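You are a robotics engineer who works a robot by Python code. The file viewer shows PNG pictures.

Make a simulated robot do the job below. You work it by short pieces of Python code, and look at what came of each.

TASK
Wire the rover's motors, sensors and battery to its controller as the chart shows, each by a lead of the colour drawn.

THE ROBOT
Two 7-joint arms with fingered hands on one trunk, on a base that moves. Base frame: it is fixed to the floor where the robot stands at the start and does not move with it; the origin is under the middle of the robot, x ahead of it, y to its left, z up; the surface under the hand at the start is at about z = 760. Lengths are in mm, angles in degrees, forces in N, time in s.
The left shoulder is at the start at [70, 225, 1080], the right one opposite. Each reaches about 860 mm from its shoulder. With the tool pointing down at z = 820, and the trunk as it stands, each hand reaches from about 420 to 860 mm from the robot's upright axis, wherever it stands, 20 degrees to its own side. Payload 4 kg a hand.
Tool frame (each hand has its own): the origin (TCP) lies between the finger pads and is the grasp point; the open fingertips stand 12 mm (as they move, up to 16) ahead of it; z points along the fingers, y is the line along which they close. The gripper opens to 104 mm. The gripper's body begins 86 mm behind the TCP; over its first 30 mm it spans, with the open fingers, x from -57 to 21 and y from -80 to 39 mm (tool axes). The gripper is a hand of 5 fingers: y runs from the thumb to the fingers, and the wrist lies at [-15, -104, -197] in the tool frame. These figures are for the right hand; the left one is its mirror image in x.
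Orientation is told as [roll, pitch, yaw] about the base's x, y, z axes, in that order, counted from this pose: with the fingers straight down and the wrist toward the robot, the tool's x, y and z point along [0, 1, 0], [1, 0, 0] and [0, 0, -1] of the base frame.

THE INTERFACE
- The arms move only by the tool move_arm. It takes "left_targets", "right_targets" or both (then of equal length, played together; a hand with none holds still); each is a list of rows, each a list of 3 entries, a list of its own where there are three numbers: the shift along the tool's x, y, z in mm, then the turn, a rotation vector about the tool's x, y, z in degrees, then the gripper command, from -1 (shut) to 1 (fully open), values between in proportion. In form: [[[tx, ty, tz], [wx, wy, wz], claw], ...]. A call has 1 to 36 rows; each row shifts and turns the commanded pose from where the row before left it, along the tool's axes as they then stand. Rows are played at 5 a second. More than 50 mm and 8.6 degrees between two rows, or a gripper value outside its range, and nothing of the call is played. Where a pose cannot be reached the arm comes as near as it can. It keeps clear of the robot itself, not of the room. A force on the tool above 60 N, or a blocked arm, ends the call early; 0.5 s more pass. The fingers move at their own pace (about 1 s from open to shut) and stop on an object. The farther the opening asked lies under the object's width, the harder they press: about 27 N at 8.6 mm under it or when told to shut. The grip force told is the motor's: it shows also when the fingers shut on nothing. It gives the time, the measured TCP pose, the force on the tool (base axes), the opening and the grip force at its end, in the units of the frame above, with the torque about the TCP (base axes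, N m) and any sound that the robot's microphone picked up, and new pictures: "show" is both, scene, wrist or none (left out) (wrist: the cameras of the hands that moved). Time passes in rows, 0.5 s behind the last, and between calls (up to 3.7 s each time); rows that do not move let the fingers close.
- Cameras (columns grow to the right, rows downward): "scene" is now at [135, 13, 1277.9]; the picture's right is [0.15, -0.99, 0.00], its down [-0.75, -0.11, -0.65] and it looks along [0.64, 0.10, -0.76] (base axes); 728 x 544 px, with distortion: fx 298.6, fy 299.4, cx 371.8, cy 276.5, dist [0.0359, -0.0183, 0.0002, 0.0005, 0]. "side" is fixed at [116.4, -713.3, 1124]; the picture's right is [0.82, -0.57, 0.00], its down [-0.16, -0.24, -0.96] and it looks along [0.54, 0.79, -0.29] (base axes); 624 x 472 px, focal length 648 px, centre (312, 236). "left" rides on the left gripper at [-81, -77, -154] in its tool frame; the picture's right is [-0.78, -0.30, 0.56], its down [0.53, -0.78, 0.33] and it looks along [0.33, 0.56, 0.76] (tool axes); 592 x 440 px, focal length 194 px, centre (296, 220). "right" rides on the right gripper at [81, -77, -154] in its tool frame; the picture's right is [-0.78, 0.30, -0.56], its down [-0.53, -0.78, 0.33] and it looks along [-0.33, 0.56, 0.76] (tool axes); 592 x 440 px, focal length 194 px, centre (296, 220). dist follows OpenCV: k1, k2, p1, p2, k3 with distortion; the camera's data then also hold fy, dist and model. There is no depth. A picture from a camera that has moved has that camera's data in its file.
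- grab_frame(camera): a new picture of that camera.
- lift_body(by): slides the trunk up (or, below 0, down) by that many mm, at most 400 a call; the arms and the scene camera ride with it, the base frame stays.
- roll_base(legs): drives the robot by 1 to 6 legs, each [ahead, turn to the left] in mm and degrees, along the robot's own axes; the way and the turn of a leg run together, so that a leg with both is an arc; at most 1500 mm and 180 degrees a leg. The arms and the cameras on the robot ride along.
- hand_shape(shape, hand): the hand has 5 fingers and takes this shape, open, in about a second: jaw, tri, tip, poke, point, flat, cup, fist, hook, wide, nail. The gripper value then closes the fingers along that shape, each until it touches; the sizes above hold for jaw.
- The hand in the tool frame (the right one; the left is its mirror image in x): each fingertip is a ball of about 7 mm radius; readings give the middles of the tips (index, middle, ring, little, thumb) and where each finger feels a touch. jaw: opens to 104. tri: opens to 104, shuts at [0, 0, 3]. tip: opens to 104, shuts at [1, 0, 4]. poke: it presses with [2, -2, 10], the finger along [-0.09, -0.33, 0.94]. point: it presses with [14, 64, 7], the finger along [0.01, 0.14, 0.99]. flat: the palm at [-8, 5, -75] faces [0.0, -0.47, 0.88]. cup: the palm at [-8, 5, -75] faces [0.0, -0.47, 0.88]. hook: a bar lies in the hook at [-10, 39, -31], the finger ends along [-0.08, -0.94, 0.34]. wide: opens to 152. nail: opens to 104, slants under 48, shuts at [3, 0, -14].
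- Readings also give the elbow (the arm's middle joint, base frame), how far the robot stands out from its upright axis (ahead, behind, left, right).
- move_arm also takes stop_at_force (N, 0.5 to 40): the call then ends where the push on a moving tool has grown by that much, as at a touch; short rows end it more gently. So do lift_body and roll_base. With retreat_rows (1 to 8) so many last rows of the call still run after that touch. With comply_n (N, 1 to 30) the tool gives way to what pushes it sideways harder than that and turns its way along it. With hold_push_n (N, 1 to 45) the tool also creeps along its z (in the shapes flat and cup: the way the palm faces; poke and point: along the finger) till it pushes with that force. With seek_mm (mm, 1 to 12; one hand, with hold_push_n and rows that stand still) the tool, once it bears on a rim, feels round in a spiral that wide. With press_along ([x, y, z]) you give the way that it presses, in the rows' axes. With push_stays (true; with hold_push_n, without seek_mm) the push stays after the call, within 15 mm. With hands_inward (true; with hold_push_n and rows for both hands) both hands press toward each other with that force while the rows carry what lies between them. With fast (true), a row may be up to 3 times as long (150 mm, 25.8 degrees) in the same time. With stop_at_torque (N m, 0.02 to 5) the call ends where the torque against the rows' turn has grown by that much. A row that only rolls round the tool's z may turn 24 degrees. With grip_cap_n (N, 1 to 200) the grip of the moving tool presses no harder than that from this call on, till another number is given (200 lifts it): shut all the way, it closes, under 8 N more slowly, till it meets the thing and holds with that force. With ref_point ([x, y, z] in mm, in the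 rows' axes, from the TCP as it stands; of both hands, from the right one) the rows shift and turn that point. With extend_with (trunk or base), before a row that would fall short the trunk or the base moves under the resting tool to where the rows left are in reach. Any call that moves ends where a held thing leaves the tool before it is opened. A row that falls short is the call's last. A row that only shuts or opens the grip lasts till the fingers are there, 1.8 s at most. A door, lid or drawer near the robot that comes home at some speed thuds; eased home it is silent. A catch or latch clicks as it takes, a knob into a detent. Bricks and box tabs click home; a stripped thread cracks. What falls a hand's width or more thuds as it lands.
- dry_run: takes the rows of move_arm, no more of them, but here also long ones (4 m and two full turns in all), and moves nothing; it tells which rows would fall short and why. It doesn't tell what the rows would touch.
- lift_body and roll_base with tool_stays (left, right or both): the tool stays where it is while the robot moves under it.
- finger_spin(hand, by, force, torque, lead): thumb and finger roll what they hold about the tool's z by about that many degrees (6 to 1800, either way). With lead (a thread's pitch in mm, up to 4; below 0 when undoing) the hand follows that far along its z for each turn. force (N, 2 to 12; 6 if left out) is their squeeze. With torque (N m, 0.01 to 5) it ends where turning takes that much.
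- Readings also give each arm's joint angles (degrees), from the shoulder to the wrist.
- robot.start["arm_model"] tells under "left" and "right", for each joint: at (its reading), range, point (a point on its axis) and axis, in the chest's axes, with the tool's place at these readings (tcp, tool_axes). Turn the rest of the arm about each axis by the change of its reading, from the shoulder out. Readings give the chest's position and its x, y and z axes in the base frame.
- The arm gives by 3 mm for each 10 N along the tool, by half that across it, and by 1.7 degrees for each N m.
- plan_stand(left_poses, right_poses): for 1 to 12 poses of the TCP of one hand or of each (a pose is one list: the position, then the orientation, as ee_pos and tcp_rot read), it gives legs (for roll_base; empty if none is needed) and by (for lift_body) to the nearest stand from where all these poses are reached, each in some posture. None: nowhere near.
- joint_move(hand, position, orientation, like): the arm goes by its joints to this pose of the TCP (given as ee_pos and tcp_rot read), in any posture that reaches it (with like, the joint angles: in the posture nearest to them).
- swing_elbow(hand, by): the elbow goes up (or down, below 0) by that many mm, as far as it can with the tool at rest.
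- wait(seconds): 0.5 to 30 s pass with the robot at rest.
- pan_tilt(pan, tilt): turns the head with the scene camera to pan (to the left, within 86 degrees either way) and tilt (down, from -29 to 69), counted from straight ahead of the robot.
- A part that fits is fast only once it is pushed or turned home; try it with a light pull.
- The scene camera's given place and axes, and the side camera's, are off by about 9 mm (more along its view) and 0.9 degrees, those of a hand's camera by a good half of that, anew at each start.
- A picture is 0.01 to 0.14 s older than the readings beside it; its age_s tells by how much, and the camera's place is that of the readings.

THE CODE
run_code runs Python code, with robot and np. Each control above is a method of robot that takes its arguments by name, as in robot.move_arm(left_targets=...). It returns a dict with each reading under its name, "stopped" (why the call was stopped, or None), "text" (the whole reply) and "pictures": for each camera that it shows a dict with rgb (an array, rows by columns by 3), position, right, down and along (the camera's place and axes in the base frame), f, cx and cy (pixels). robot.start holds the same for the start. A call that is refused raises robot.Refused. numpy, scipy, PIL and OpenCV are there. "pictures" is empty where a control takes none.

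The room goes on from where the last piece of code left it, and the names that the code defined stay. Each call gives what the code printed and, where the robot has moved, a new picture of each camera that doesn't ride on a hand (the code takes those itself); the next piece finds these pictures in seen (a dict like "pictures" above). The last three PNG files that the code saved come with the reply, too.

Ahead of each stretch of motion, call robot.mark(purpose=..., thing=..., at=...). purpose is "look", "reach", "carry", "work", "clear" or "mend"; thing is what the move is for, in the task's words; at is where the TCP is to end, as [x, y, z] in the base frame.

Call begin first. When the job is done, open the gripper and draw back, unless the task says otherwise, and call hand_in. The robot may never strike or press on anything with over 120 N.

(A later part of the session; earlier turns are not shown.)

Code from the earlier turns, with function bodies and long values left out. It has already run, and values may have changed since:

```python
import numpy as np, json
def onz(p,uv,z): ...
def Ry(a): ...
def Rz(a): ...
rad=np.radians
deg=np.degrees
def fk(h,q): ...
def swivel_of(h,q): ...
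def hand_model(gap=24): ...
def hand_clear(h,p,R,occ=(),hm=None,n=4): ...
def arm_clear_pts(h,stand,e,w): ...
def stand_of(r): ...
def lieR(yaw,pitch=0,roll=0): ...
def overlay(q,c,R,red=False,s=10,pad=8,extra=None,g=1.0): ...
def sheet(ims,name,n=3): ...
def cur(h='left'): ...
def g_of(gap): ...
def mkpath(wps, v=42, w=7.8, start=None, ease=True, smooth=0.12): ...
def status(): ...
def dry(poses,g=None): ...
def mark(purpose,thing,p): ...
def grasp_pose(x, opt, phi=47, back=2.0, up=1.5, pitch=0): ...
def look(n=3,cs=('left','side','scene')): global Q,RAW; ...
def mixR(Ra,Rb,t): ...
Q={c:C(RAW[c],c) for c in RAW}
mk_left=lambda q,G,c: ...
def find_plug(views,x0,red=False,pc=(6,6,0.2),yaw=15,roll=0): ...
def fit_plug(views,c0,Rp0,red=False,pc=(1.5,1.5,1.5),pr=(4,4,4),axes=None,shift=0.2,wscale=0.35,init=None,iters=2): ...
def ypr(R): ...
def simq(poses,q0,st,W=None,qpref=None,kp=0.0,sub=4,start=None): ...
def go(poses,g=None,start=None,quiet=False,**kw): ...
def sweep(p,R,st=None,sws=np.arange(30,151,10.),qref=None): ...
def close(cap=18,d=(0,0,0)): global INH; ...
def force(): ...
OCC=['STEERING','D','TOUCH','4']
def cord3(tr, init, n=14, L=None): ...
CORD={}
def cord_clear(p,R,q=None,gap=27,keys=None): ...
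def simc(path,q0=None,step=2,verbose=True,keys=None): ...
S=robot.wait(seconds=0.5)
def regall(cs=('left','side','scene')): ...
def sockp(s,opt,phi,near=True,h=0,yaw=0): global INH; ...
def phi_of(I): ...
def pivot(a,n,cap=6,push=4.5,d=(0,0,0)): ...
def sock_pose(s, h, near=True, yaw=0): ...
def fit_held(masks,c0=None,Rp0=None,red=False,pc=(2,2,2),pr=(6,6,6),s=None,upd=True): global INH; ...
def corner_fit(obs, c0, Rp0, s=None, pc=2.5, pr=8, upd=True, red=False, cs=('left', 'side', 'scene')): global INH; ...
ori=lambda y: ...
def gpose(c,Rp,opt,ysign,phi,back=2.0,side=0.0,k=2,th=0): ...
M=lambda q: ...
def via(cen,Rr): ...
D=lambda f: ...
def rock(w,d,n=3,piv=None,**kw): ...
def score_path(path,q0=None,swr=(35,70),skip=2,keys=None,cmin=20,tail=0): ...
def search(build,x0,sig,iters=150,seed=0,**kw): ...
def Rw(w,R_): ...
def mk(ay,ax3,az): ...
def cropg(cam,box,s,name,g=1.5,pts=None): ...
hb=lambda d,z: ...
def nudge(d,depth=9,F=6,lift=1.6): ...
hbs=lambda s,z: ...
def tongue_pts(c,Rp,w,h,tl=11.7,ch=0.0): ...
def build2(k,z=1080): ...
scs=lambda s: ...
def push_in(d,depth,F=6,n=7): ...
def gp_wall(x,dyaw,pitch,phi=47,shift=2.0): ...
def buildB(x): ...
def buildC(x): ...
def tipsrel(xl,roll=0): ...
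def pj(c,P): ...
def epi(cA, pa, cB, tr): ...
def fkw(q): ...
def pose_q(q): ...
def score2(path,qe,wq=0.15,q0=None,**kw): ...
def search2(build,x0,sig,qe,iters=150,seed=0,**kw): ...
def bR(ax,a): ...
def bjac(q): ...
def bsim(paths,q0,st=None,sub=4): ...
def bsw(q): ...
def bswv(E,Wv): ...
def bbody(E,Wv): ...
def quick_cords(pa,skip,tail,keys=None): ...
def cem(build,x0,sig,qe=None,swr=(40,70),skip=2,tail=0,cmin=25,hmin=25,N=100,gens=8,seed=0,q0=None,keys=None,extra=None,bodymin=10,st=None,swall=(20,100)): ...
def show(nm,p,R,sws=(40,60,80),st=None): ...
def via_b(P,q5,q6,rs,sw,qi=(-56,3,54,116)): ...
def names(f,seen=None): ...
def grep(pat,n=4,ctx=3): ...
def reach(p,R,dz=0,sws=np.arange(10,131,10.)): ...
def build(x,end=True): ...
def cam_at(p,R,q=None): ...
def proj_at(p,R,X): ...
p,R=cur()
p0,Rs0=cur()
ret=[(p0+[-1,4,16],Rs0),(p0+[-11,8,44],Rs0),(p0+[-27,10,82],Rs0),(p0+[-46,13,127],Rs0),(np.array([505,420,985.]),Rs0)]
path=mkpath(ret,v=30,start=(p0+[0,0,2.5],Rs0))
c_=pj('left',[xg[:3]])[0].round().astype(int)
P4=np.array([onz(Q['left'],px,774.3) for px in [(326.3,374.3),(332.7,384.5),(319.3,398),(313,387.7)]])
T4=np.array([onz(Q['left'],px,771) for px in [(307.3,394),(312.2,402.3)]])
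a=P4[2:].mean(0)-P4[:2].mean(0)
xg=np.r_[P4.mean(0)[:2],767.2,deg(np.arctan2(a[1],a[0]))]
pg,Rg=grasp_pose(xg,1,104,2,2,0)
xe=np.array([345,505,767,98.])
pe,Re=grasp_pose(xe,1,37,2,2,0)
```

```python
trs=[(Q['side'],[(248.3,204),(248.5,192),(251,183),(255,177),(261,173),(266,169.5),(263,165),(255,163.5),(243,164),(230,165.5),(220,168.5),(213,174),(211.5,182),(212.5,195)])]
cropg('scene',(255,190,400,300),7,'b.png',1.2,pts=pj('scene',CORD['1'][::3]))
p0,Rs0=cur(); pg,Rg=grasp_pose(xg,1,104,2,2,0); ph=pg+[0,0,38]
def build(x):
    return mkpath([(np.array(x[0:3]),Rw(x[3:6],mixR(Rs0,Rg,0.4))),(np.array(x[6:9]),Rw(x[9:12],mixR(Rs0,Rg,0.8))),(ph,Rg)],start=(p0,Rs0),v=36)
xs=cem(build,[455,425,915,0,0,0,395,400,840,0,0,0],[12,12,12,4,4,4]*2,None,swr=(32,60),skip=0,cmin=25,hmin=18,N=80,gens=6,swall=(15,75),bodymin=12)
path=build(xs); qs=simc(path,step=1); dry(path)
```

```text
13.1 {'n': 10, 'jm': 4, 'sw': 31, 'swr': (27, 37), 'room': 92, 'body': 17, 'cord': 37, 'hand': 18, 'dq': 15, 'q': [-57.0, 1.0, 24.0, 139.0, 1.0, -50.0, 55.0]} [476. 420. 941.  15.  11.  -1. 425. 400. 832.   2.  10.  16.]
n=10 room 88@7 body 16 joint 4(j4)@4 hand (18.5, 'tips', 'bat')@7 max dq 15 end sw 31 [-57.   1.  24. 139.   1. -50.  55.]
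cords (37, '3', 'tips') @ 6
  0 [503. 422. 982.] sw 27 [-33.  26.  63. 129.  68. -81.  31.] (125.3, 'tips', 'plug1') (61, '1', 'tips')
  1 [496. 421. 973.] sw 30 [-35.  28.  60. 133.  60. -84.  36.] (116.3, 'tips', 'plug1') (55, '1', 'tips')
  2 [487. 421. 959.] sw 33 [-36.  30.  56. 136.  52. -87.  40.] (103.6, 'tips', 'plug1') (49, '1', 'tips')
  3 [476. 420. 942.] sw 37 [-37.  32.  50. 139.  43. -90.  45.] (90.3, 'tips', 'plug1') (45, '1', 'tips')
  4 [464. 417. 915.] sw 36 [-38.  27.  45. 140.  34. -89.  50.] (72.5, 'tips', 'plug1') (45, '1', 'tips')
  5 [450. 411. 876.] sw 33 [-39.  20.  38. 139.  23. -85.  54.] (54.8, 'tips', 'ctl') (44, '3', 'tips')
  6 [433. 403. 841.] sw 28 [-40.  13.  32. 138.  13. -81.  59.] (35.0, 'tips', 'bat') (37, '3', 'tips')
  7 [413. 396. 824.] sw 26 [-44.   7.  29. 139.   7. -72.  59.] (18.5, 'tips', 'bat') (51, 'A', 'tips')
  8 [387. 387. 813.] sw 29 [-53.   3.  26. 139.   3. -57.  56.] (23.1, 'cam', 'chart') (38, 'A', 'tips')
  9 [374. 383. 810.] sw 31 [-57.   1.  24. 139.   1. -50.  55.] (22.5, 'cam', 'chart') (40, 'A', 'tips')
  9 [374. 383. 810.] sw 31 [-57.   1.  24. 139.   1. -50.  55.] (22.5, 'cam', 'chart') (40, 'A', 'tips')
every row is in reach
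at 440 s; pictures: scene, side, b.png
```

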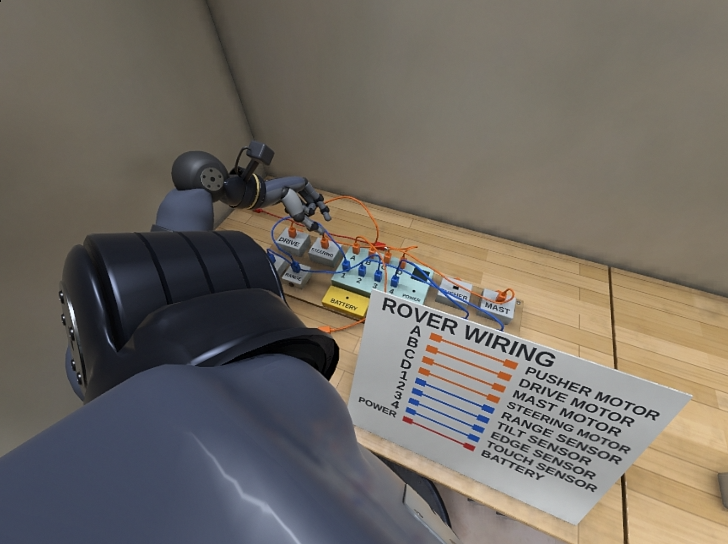

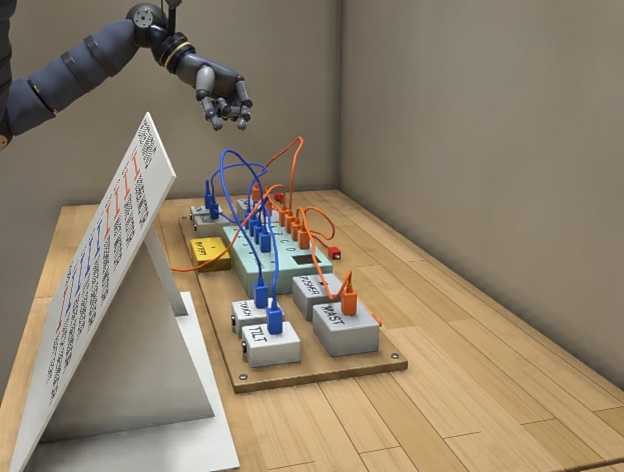

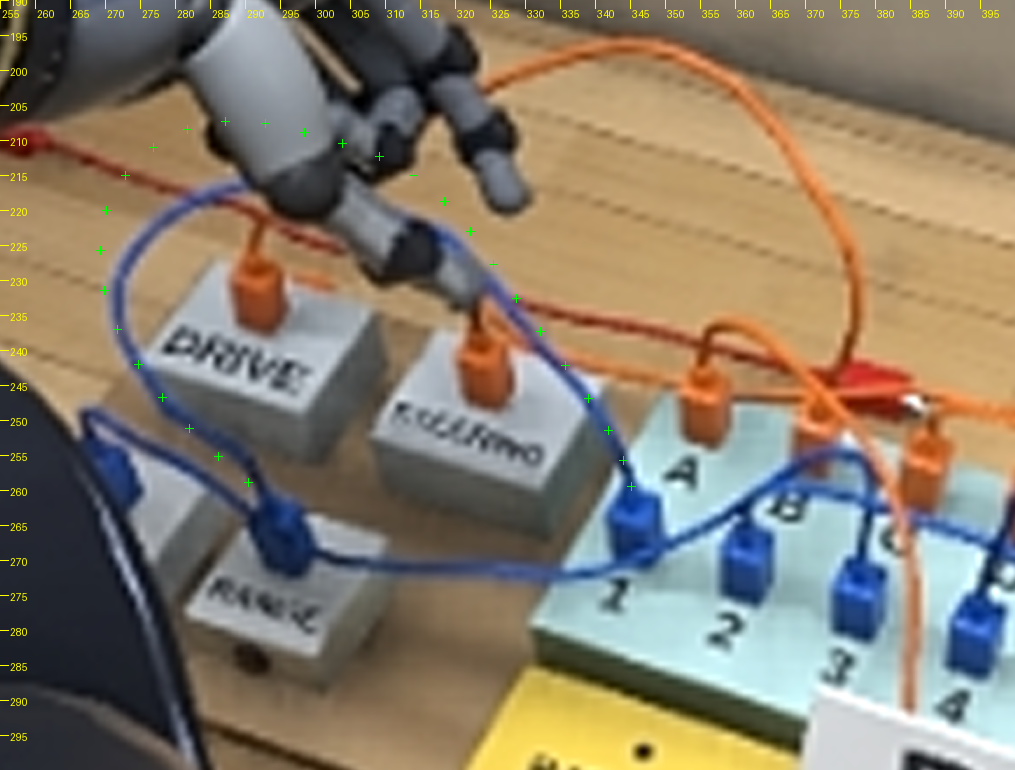

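```python
trs.append((Q['scene'],[(345,258),(341,250),(335,242),(328,233),(322,227),(316,222),(289,216.5),(281,218.5),(274,224),(271.5,232),(274,241),(279,248),(287,253.5),(292,260)]))
CORD['1']=cord3(trs,[tuple(x) for x in CORD['1'][::8]]+[tuple(CORD['1'][-1])],14); print(CORD['1'][::8].round().tolist())
xs[6:9]=[420,401,838]
path=mkpath([(np.array(xs[0:3]),Rw(xs[3:6],mixR(Rs0,Rg,0.4))),(np.array(xs[6:9]),Rw(xs[9:12],mixR(Rs0,Rg,0.8))),(ph,Rg)],start=(p0,Rs0),v=30,w=6.5)
qs=simc(path,verbose=False)
mark('reach','orange lead, free plug for PUSHER',pg)
go(path,g_of(27))
look(4); x=find_plug([(Q['left'],mk_left)],xg,roll=90); print(x,tipsrel(x))
sheet([overlay(Q['left'],x[:3],lieR(x[3],0,90),False,pad=16,g=1.0)],'a.png'); cropg('left',(0,0,592,440),2,'c.png',1.0)
```

```text
cord length 374 cost 4.4
[[528.0, 394.0, 849.0], [533.0, 409.0, 880.0], [550.0, 439.0, 890.0], [569.0, 470.0, 890.0], [582.0, 503.0, 890.0], [583.0, 539.0, 889.0], [570.0, 572.0, 886.0], [541.0, 590.0, 883.0], [509.0, 576.0, 879.0], [489.0, 549.0, 870.0], [485.0, 520.0, 849.0]]
n=12 room 88@8 body 16 joint 4(j4)@6 hand (22.5, 'tips', 'bat')@9 max dq 12 end sw 31 [-57.   1.  24. 139.   1. -50.  54.]
cords (40, 'A', 'tips') @ 10
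t 443.0 stop: None | p [373.27 381.88 810.4 ] F [-0.63  0.95 -0.1 ] Tq [-0.01  0.02  0.01] gap 28.3 gf 0.1 
  q [-59.2, 6.3, 21.3, 139.4, -2.7, -50.3, 62.7] sw 37 arm clear 106 chest z 1238.0 tips [-1.1, 19.7, 3.6] [0.2, -20.6, 3.1]
   left joints allow a turn about the tool's z of : [20.0, -40.0]
  err [-1.14 -1.41 -0.  ] [-0.13 -0.18 -0.01]
[375.   385.11 767.01 117.46] [array([ -3.7, -16.7,  40.2]), array([-3. , 23.6, 40.3])]
at 443 s; pictures: scene, side, a.png, c.png
```

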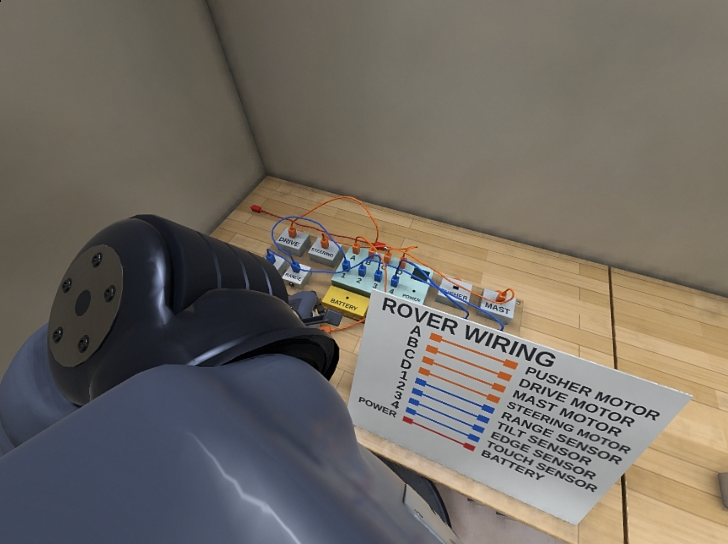

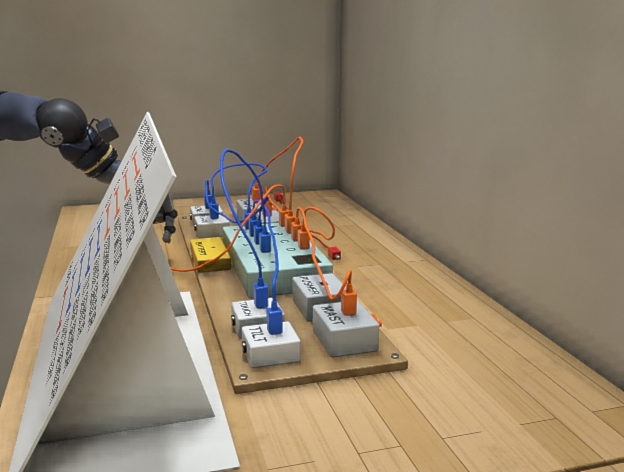

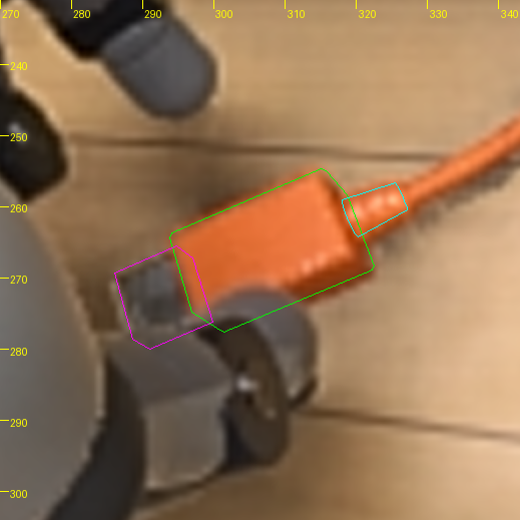

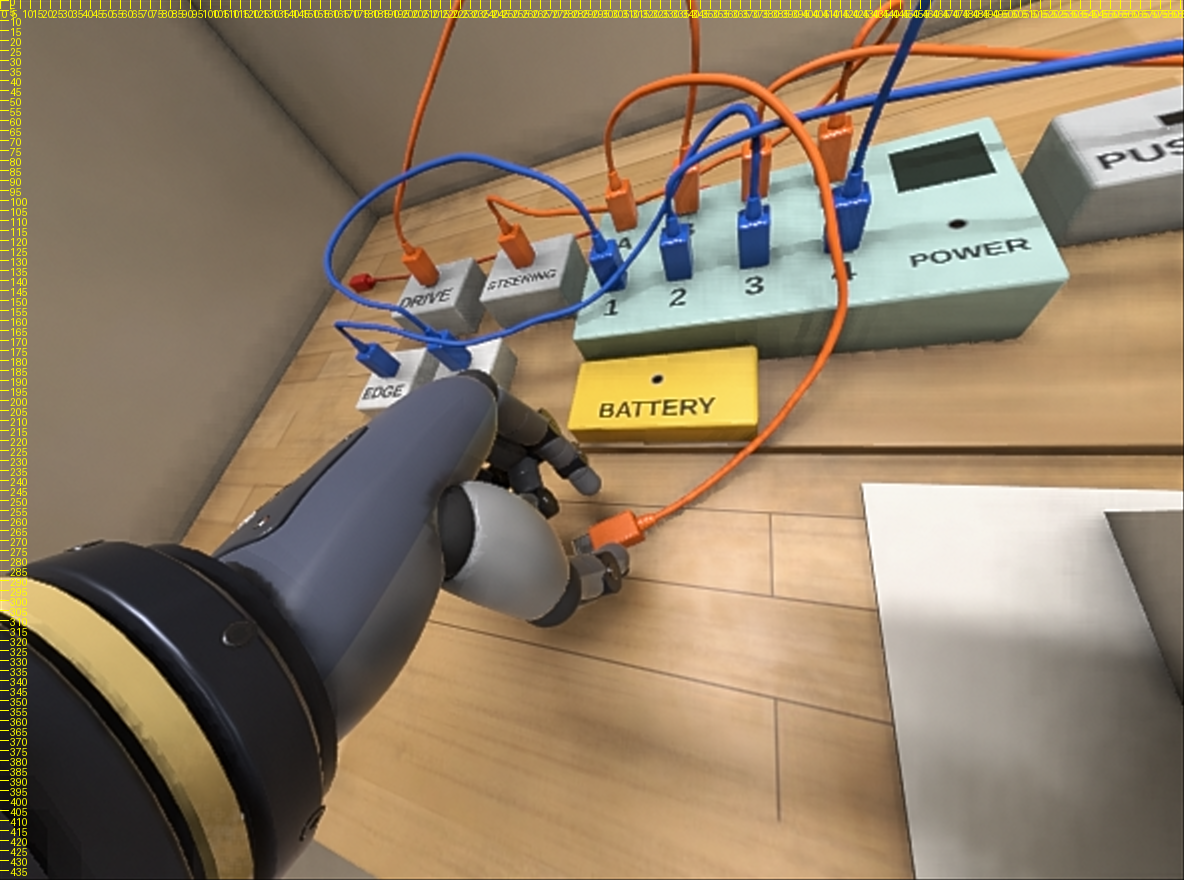

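```python
pg,Rg=grasp_pose(x,1,104,2,2.0,0)
go(mkpath([(pg+[0,0,24],Rg),(pg+[0,0,11],Rg)],v=15,w=6),g_of(25),quiet=True); print(cur()[0]-pg,force())
look(4,('left',)); xl=find_plug([(Q['left'],mk_left)],x,pc=(3,3,0.2),yaw=4,roll=90); tt=tipsrel(xl); print(xl,tt)
m_=(tt[0]+tt[1])/2; d=lieR(xl[3])@np.array([-2-m_[0],-m_[1],0]); print(d)
push_in(d[:2],m_[2]-1.0,F=2.5,n=5)
look(4,('left',)); xl=find_plug([(Q['left'],mk_left)],xl,pc=(3,3,0.2),yaw=3,roll=90); tt=tipsrel(xl); print(xl,tt)
sheet([overlay(Q['left'],xl[:3],lieR(xl[3],0,90),False,pad=22,s=8,g=1.0)],'a.png')
```

```text
[ 0.36  0.62 10.68] [-0.35  0.09 -0.1 ]
[375.65 384.59 767.02 117.5 ] [array([ -1.4, -19.6,  12.1]), array([-0.2, 18.6, 12.4])]
[ 0.11 -1.3   0.  ]
t 445.2 stop: None | p [376.55 384.98 772.  ] F [-0.95 -0.    1.  ] Tq [-0.01  0.03  0.01] gap 25.4 gf 0.1 
  q [-56.8, 6.8, 19.2, 132.3, -4.8, -45.4, 62.8] sw 36 arm clear 96 chest z 1236.1 tips [-0.3, 19.3, 4.0] [-0.8, -19.8, 3.0]
   left_touch : [None, None, None, None, [5.6, -22.7, 11.2]]
   left joints allow a turn about the tool's z of : [30.0, -30.0]
  err [0.52 1.61 0.35] [-0.09  0.18  0.1 ]
[375.01 384.95 767.01 117.5 ] [array([ -2. , -20.7,   1.1]), array([-2.1, 18.4,  2.3])]
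at 445 s; pictures: scene, side, a.png
```

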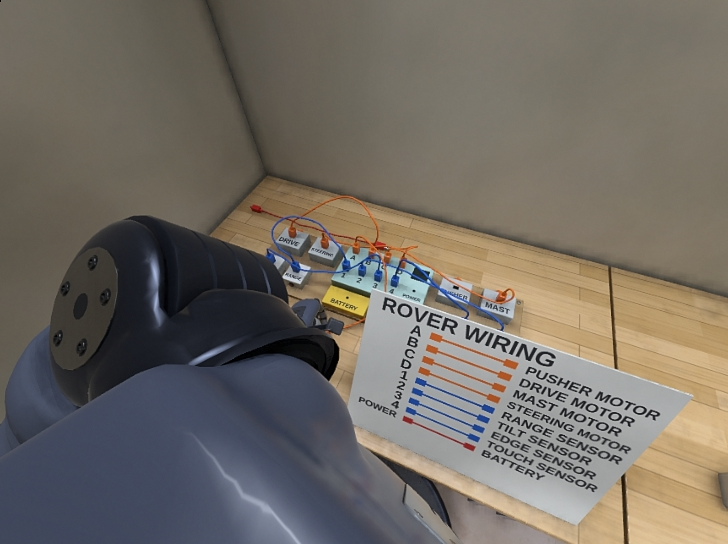

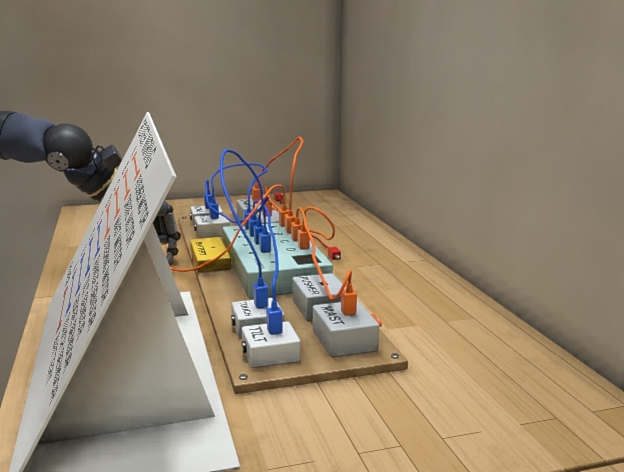

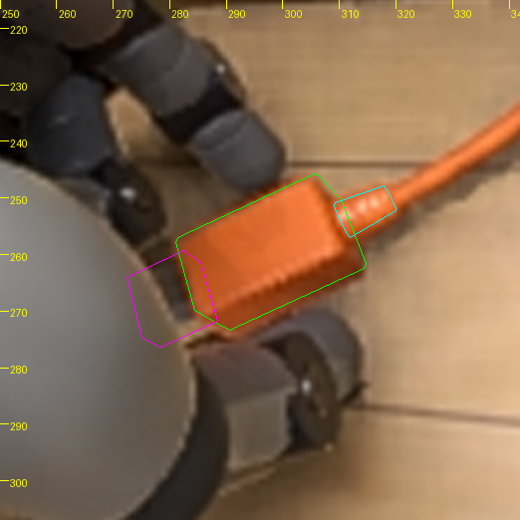

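```python
PICK=(np.r_[xl[:2],767.0,xl[3]],1,pg,Rg); close(7,(0,0,0.6))
p0,Rs0=cur(); tc=[np.array(t) for t in S['left_touch'] if t is not None]; print(tc)
pv=np.mean(tc,0) if len(tc)==2 else np.array([0,-1,3.4]); P0=p0+Rs0@pv; print(P0)
Pe=np.array([346,508,P0[2]]); yaw0=xl[3]
def dp(s,f):
    P=P0+(Pe-P0)*s; Rn=Rz(np.array(rad((98-yaw0)*min(1,s*1.0))))@Rs0@Ry(np.array(rad(f)))
    return P-Rn@pv,Rn
for f in (-20,20): print(f,dp(0,f)[1][:,2].round(2))
```

```text
t 446.9 stop: None | p [376.71 383.87 772.  ] F [-0.51  0.25 -0.5 ] Tq [ 0.01  0.03 -0.02] gap 14.2 gf 7.3 
  q [-56.8, 6.7, 19.3, 132.4, -4.7, -45.5, 62.7] sw 36 arm clear 96 chest z 1236.1 tips [-0.8, 13.1, 3.9] [0.1, -14.3, 2.7]
   left_mean force : [-0.02, -0.15, -0.09]
   left_touch : [[-1.2, 7.6, 3.0], None, None, None, [0.2, -8.5, 3.2]]
   right_mean force : [0.56, 0.02, 0.0]
   left joints allow a turn about the tool's z of : [30.0, -30.0]
  err [ 0.16 -1.11 -0.6 ] [-0.09 -0.05  0.  ]
in hand [ 2.63 -1.3   3.47]
[array([-1.2,  7.6,  3. ]), array([ 0.2, -8.5,  3.2])]
[376.87 382.58 769.11]
-20 [ 0.25 -0.5  -0.83]
20 [-0.05  0.1  -0.99]
at 447 s; pictures: scene, side
```

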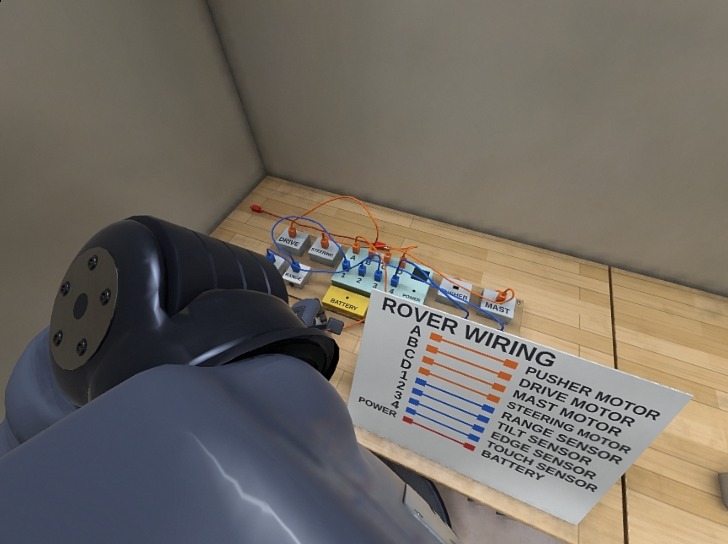

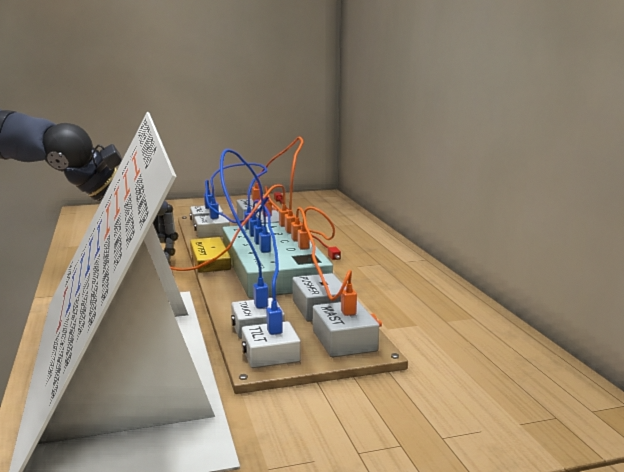

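```python
n=16; tt_=np.arange(1,n+1)/n
sm=lambda t:(lambda u:u*u*(3-2*u))(np.clip(t,0,1))
path=[]
for t in tt_:
    s_=sm(t/0.78); f=67*sm((t-0.12)/0.88); p,R=dp(s_,f); path.append((p+[0,0,1.3*min(1,t/0.12)*(1-sm((t-0.8)/0.2))],R))
qs=simq(path,S['left_joint angles'],stand_of(S))
for (p,R),q in zip(path,qs):
    _,_,sh,e,w=fk('left',q); d,b=arm_clear_pts('left',stand_of(S),e[None],w)
    print(p.round(1),round(deg(np.arccos(-R[2,2]))),q.round(),round(deg(swivel_of('left',q))),round(d[0]),round(b[0]),hand_clear('left',p,R,OCC,hand_model(14),3))
dry(path,-1)
```

```text
[376.2 386.2 772.7] 14 [-57.   7.  20. 132.  -4. -45.  63.] 38 99 32 [(14.1, 'fingers', 'table'), (22.4, 'cam', 'chart'), (29.4, 'curled', 'bat')]
[374.6 392.5 773.3] 14 [-59.   9.  20. 132.  -2. -44.  63.] 42 107 35 [(14.8, 'fingers', 'table'), (29.5, 'cam', 'chart'), (30.6, 'curled', 'bat')]
[372.3 402.1 773.3] 13 [-60.  10.  21. 132.  -1. -43.  62.] 46 116 40 [(14.8, 'fingers', 'table'), (33.3, 'curled', 'bat'), (33.6, 'curled', 'table')]
[369.4 414.1 773.4] 10 [-61.  12.  22. 132.  -1. -43.  61.] 50 123 45 [(14.9, 'fingers', 'table'), (34.4, 'curled', 'table'), (36.9, 'fingers', 'bat')]
[366.1 427.7 773.4] 6 [-62.  14.  22. 132.  -2. -45.  59.] 53 127 49 [(15.0, 'fingers', 'table'), (35.4, 'curled', 'table'), (41.4, 'fingers', 'bat')]
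[362.6 442.3 773.5] 0 [-63.  16.  22. 132.  -4. -48.  57.] 55 128 53 [(15.0, 'fingers', 'table'), (36.5, 'curled', 'table'), (44.9, 'fingers', 'board')]
[359.  457.  773.5] 6 [-63.  17.  22. 132.  -7. -52.  55.] 56 126 56 [(14.9, 'fingers', 'table'), (37.3, 'curled', 'table'), (47.6, 'fingers', 'board')]
[355.6 471.  773.5] 13 [-62.  18.  20. 132. -11. -56.  52.] 55 121 57 [(14.6, 'fingers', 'table'), (37.8, 'curled', 'table'), (47.8, 'cam', 'chart')]
[352.4 483.7 773.5] 20 [-61.  18.  18. 132. -17. -60.  50.] 53 113 58 [(14.1, 'fingers', 'table'), (37.7, 'curled', 'table'), (47.1, 'cam', 'chart')]
[349.8 494.2 773.4] 27 [-60.  18.  16. 131. -24. -64.  47.] 51 103 57 [(13.4, 'fingers', 'table'), (37.1, 'curled', 'table'), (46.5, 'cam', 'chart')]
[347.8 501.9 773.3] 34 [-58.  17.  13. 129. -30. -67.  45.] 47 91 56 [(12.7, 'fingers', 'table'), (36.0, 'curled', 'table'), (46.1, 'cam', 'chart')]
[346.8 505.9 773.1] 40 [-56.  17.  10. 128. -37. -71.  43.] 43 77 54 [(11.8, 'fingers', 'table'), (34.6, 'curled', 'table'), (45.7, 'cam', 'chart')]
[346.7 506.2 772.9] 45 [-53.  16.   7. 126. -42. -75.  41.] 38 61 51 [(11.0, 'fingers', 'table'), (33.0, 'curled', 'table'), (40.0, 'cam', 'table')]
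[346.7 506.  772.4] 50 [-51.  15.   5. 124. -46. -78.  40.] 34 49 50 [(9.9, 'fingers', 'table'), (26.1, 'cam', 'table'), (31.1, 'curled', 'table')]
[346.7 505.9 771.7] 52 [-50.  15.   4. 123. -49. -79.  39.] 32 42 48 [(8.9, 'fingers', 'table'), (16.7, 'cam', 'table'), (29.4, 'curled', 'table')]
[346.7 505.9 771.4] 53 [-49.  15.   4. 122. -50. -80.  39.] 31 39 48 [(8.4, 'fingers', 'table'), (13.2, 'cam', 'table'), (28.7, 'curled', 'table')]
every row is in reach
at 447 s; pictures: scene, side
```

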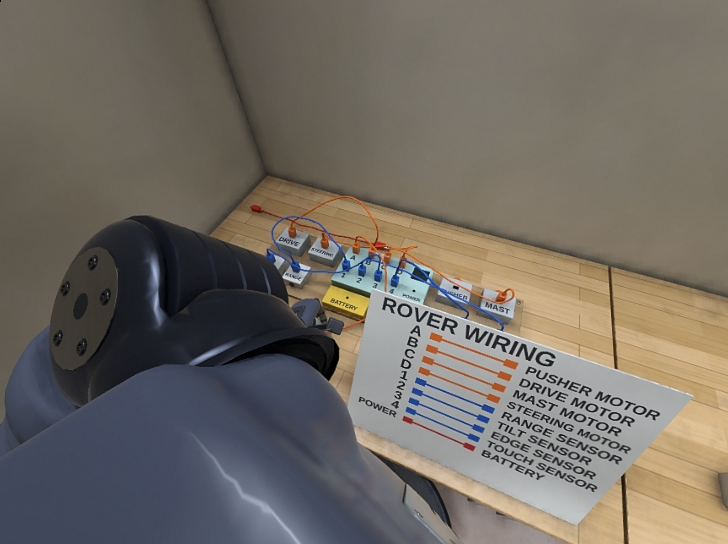

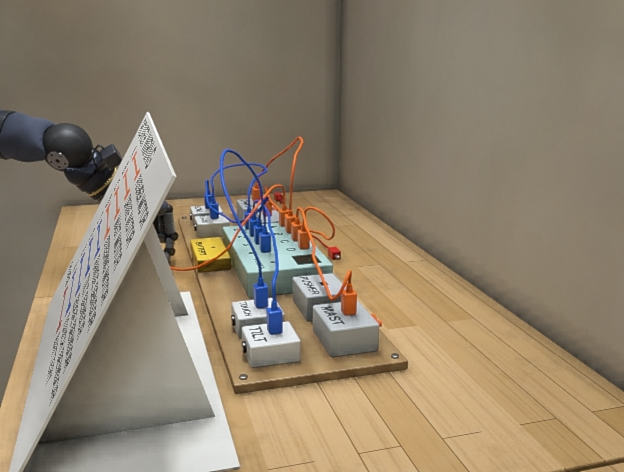

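```python
mark('carry','orange lead, free plug out from beside the chart',path[-1][0])
go(path,-1,grip_cap_n=7)
look(5,('left','scene'))
p,R=cur(); xg2=np.r_[(p+R@pv)[:2]+2*np.array([np.cos(rad(98)),np.sin(rad(98))]),767.2,98]
c,Rp=fit_plug([(Q['left'],mk_left)],xg2[:3],lieR(98,0,90),False,pc=(2,2,1.0),pr=(6,8,8)); print(c,ypr(Rp)); 
sheet([overlay(Q['left'],c,Rp,False,pad=22,s=10,g=1.3)],'a.png'); cropg('left',(0,0,592,440),2,'c.png',1.0)
```

```text
t 450.6 stop: None | p [346.36 507.11 772.7 ] F [-1.36  0.28  2.4 ] Tq [-0.03 -0.   -0.02] gap 13.7 gf 7.0 
  q [-49.2, 14.9, 3.4, 121.6, -50.4, -79.9, 38.8] sw 31 arm clear 39 chest z 1237.5 tips [-1.5, 11.2, 2.6] [0.3, -11.9, 2.2]
   left_touch : [[-0.5, 8.4, 3.4], None, None, None, [0.0, -6.7, 2.5]]
   left joints allow a turn about the tool's z of : [290.0, -140.0]
  err [-0.38  1.21  1.33] [ 0.31 -0.06  0.  ]
[347.1  509.3  770.14] [ 98.94 -11.53  86.59]
at 451 s; pictures: scene, side, a.png, c.png
```

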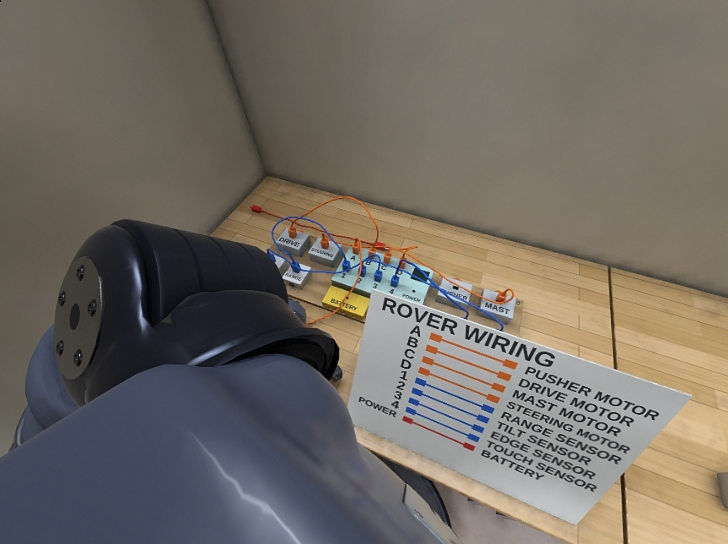

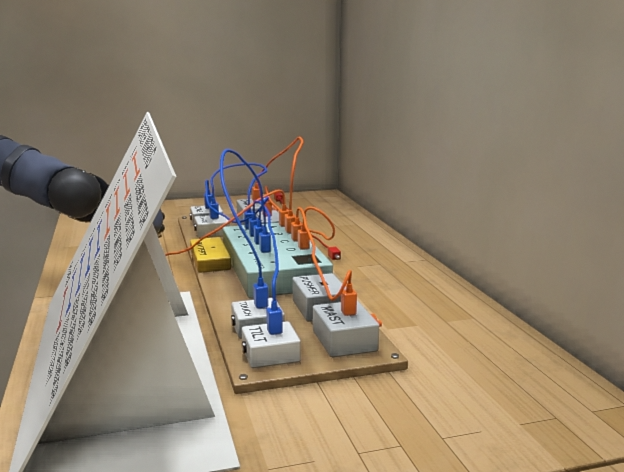

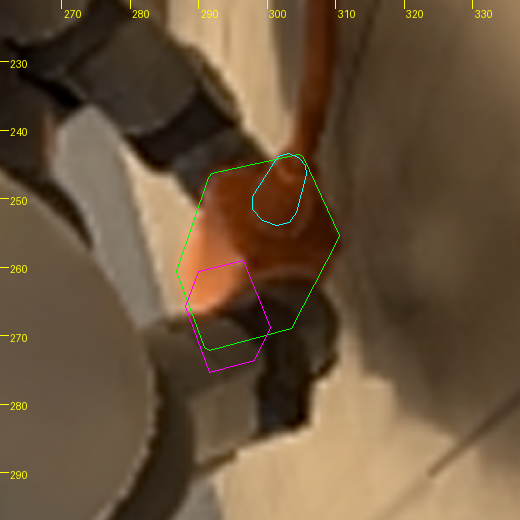

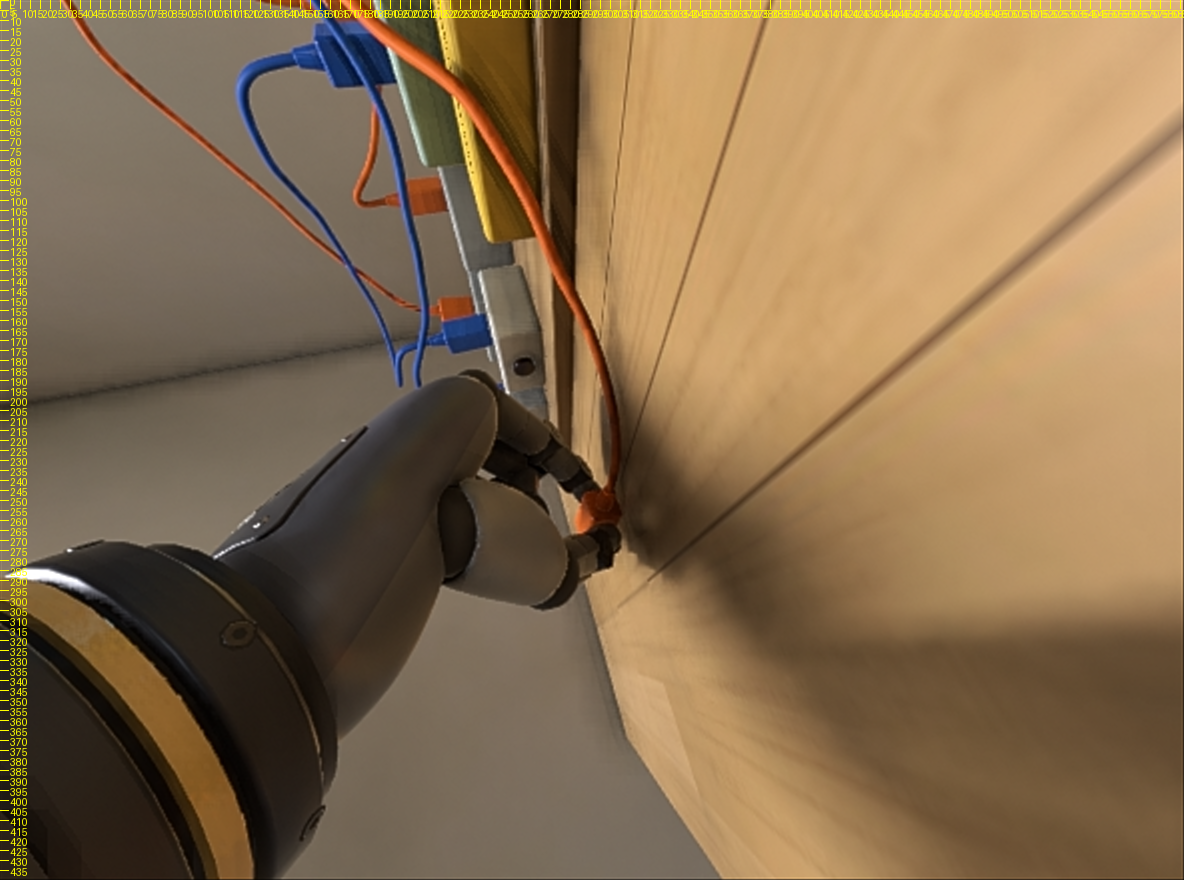

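```python
p,R=cur(); go([(p+[0,0,-1.3],R),(p+[0,0,-2.6],R),(p+[0,0,-2.6],R)],-1)
look(6,('left',))
cropg('left',(278,232,322,280),20,'b.png',2.0)
c,Rp=fit_plug([(Q['left'],mk_left)],c-[0,0,2.5],lieR(98,0,90),False,pc=(2,2,1.0),pr=(6,8,8)); print(c,ypr(Rp)); 
sheet([overlay(Q['left'],c,Rp,False,pad=22,s=10,g=1.3)],'a.png')
```

```text
t 451.3 stop: None | p [346.27 506.76 770.5 ] F [-0.32  0.63  1.6 ] Tq [-0.03  0.05  0.01] gap 13.0 gf 7.0 
  q [-49.1, 14.9, 3.4, 121.2, -50.4, -79.7, 39.0] sw 31 arm clear 39 chest z 1237.5 tips [-0.2, 9.9, 2.6] [-0.5, -10.6, 2.0]
   left_touch : [[-0.8, 9.2, 3.3], None, None, None, [-1.1, -8.3, 4.2]]
   left joints allow a turn about the tool's z of : [290.0, -140.0]
  err [-0.09 -0.35  0.4 ] [-0.01  0.1   0.  ]
[346.69 509.69 768.37] [101.7   -0.43  85.76]
at 452 s; pictures: scene, side, b.png, a.png
```

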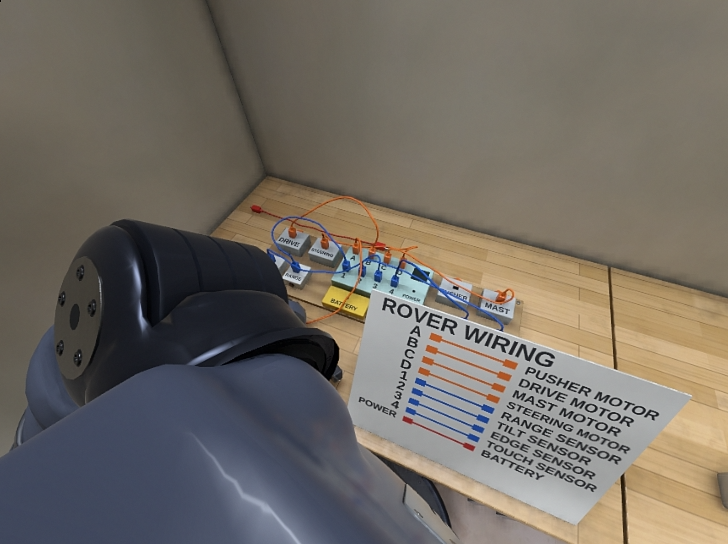

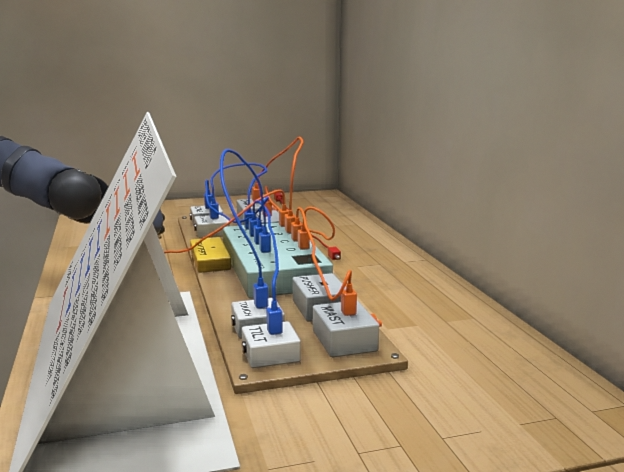

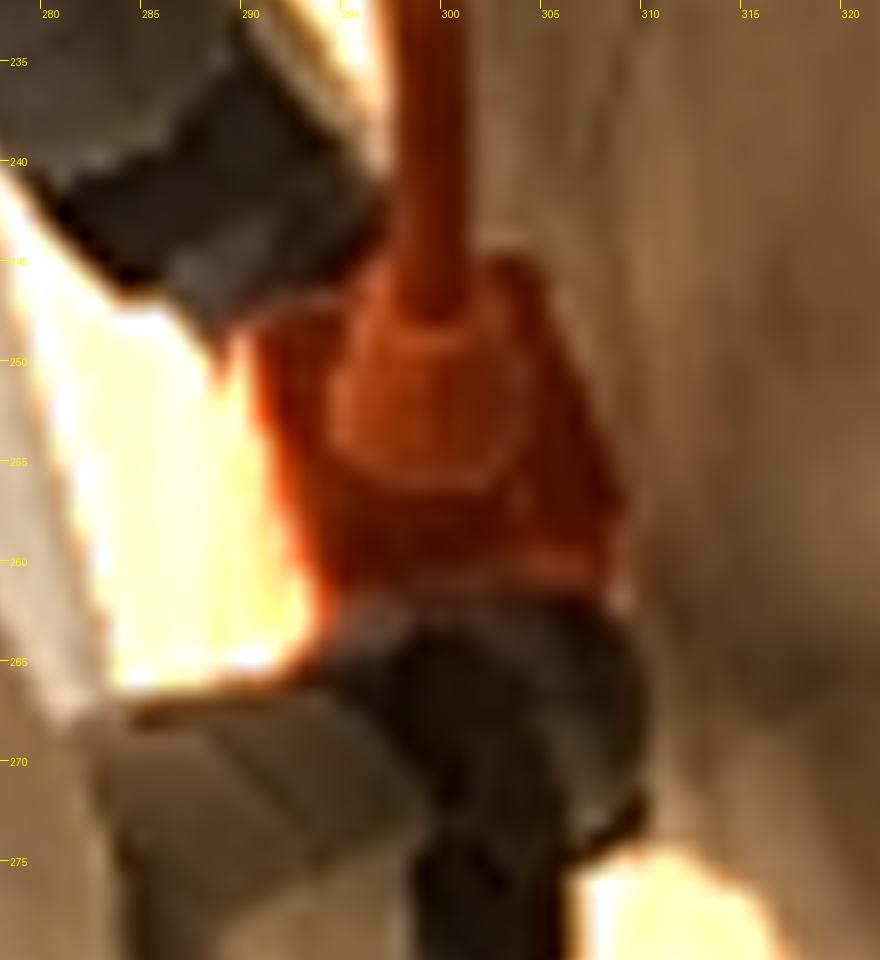

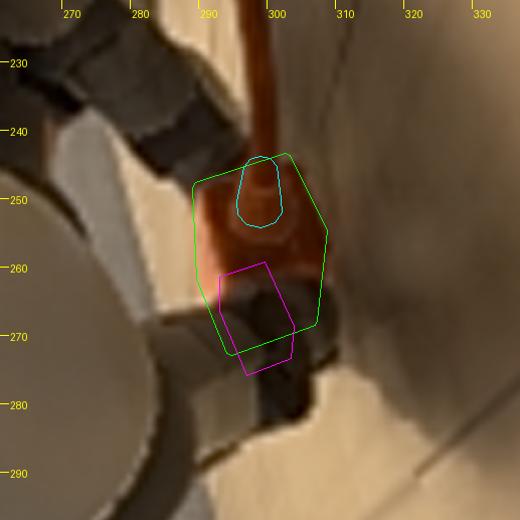

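```python
p,R=cur(); mark('reach','orange lead, free plug for PUSHER',p)
go([(p+[0,0,0.4],R)]*2,g_of(21),quiet=True); print(S['left_fingertips'][0],S['left_fingertips'][4],force())
look(4,('left',)); xl=find_plug([(Q['left'],mk_left)],np.array([346.7,509,767,101.]),pc=(2,2,0.6),yaw=10,roll=90); tt=tipsrel(xl); print(xl,tt)
sheet([overlay(Q['left'],xl[:3],lieR(xl[3],0,90),False,pad=22,s=10,g=1.5)],'a.png')
```

```text
[-1.5, 13.9, 3.2] [-0.7, -14.3, 1.4] [-0.32  0.32  0.  ]
[348.71 514.16 769.38 109.8 ] [array([-7.4, -9.3, -2. ]), array([-2.4, 18.4, -0.3])]
at 453 s; pictures: scene, side, a.png
```

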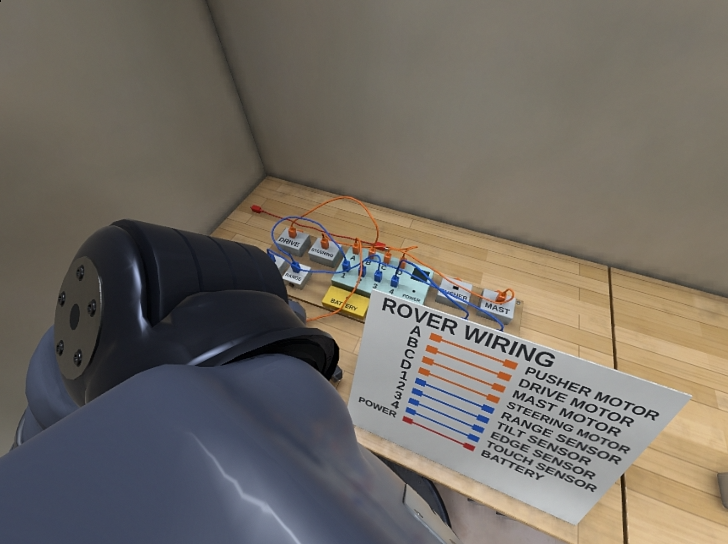

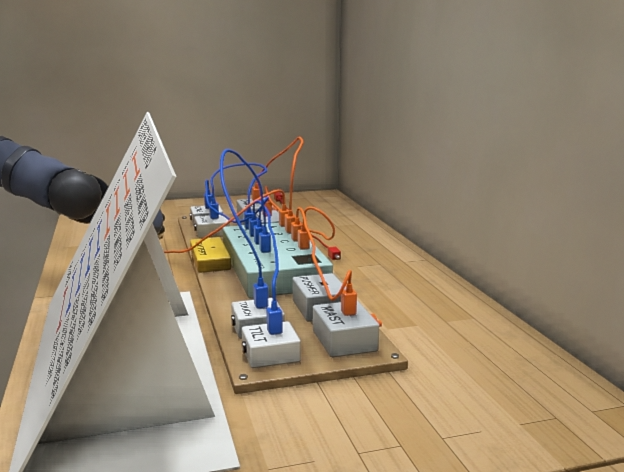

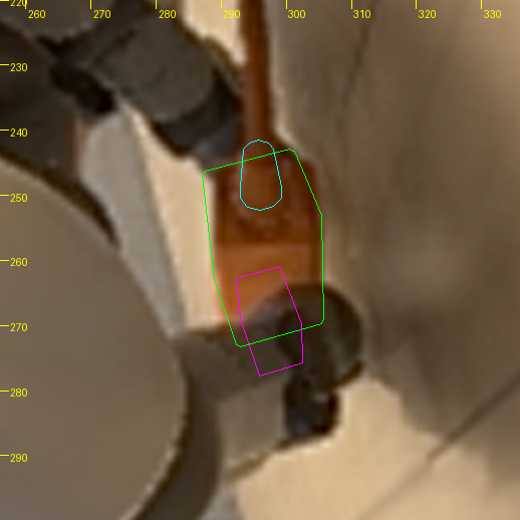

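```python
status()
look(8,('left',))
cropg('left',(272,228,322,292),15,'b.png',1.8)
```

```text
t 453.3 stop: None | p [346.46 506.83 770.5 ] F [-0.32  0.32  0.  ] Tq [-0.01  0.01 -0.03] gap 18.1 gf 0.0 
  q [-49.1, 14.9, 3.4, 121.2, -50.4, -79.7, 39.0] sw 31 arm clear 39 chest z 1237.5 tips [-1.5, 13.9, 3.2] [-0.7, -14.3, 1.4]
   left_touch : [None, None, None, None, [-3.2, -14.0, 9.0]]
   left joints allow a turn about the tool's z of : [290.0, -140.0]
at 453 s; pictures: b.png
```

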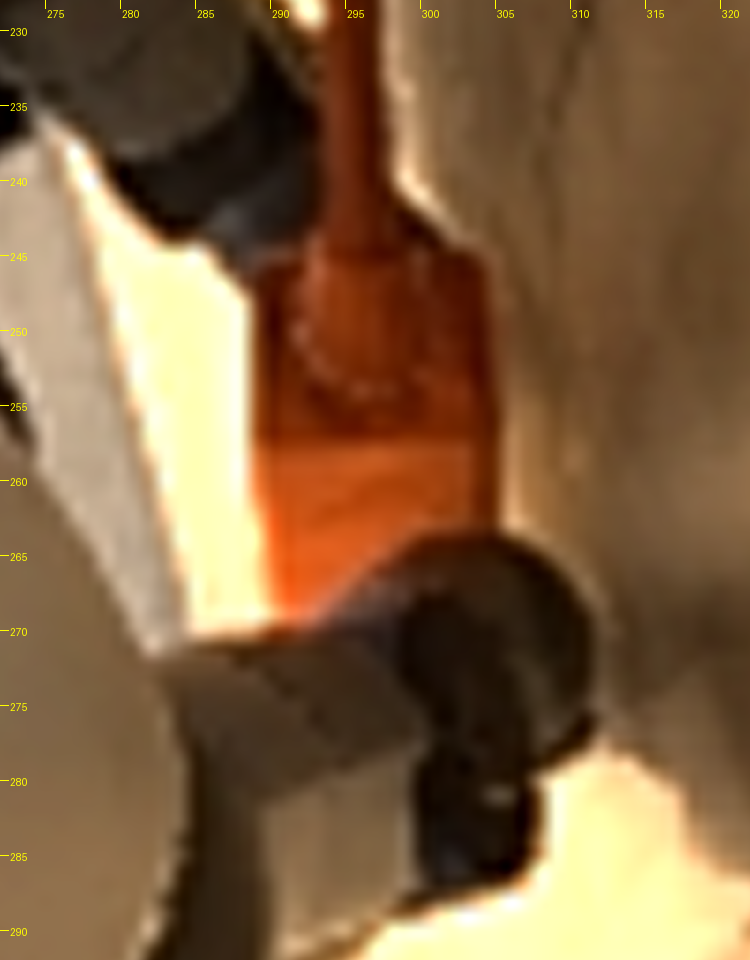

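```python
p,R=cur(); PICK=(np.array([346.7,509.5,767,99.]),1,p,R); close(18,(0.3,0,1.2))
look(6,('left',))
cropg('left',(278,232,322,280),18,'b.png',2.0)
c,Rp=fit_plug([(Q['left'],mk_left)],np.array([346.7,509.5,768.5]),lieR(99,0,90),False,pc=(2,2,1.0),pr=(8,8,8)); print(c,ypr(Rp)); 
sheet([overlay(Q['left'],c,Rp,False,pad=22,s=10,g=1.3)],'a.png')
```

```text
t 454.4 stop: None | p [346.3  506.98 770.6 ] F [-0.76  0.38  0.3 ] Tq [0.02 0.02 0.03] gap 9.4 gf 17.8 
  q [-49.2, 14.9, 3.4, 121.4, -50.3, -79.8, 38.9] sw 31 arm clear 39 chest z 1237.5 tips [-1.1, 10.0, 3.6] [-0.3, -10.9, 2.2]
   left_mean force : [0.09, -0.05, -0.24]
   left_touch : [[-1.3, 8.3, 3.3], None, None, None, [-0.9, -7.5, 2.1]]
   right_mean force : [0.08, 0.02, -0.25]
   left joints allow a turn about the tool's z of : [290.0, -140.0]
  err [-0.46  0.16 -1.1 ] [0. 0. 0.]
in hand [-0.64 -1.3   3.51]
[345.63 511.94 770.67] [108.     0.27  95.86]
at 454 s; pictures: scene, side, b.png, a.png
```

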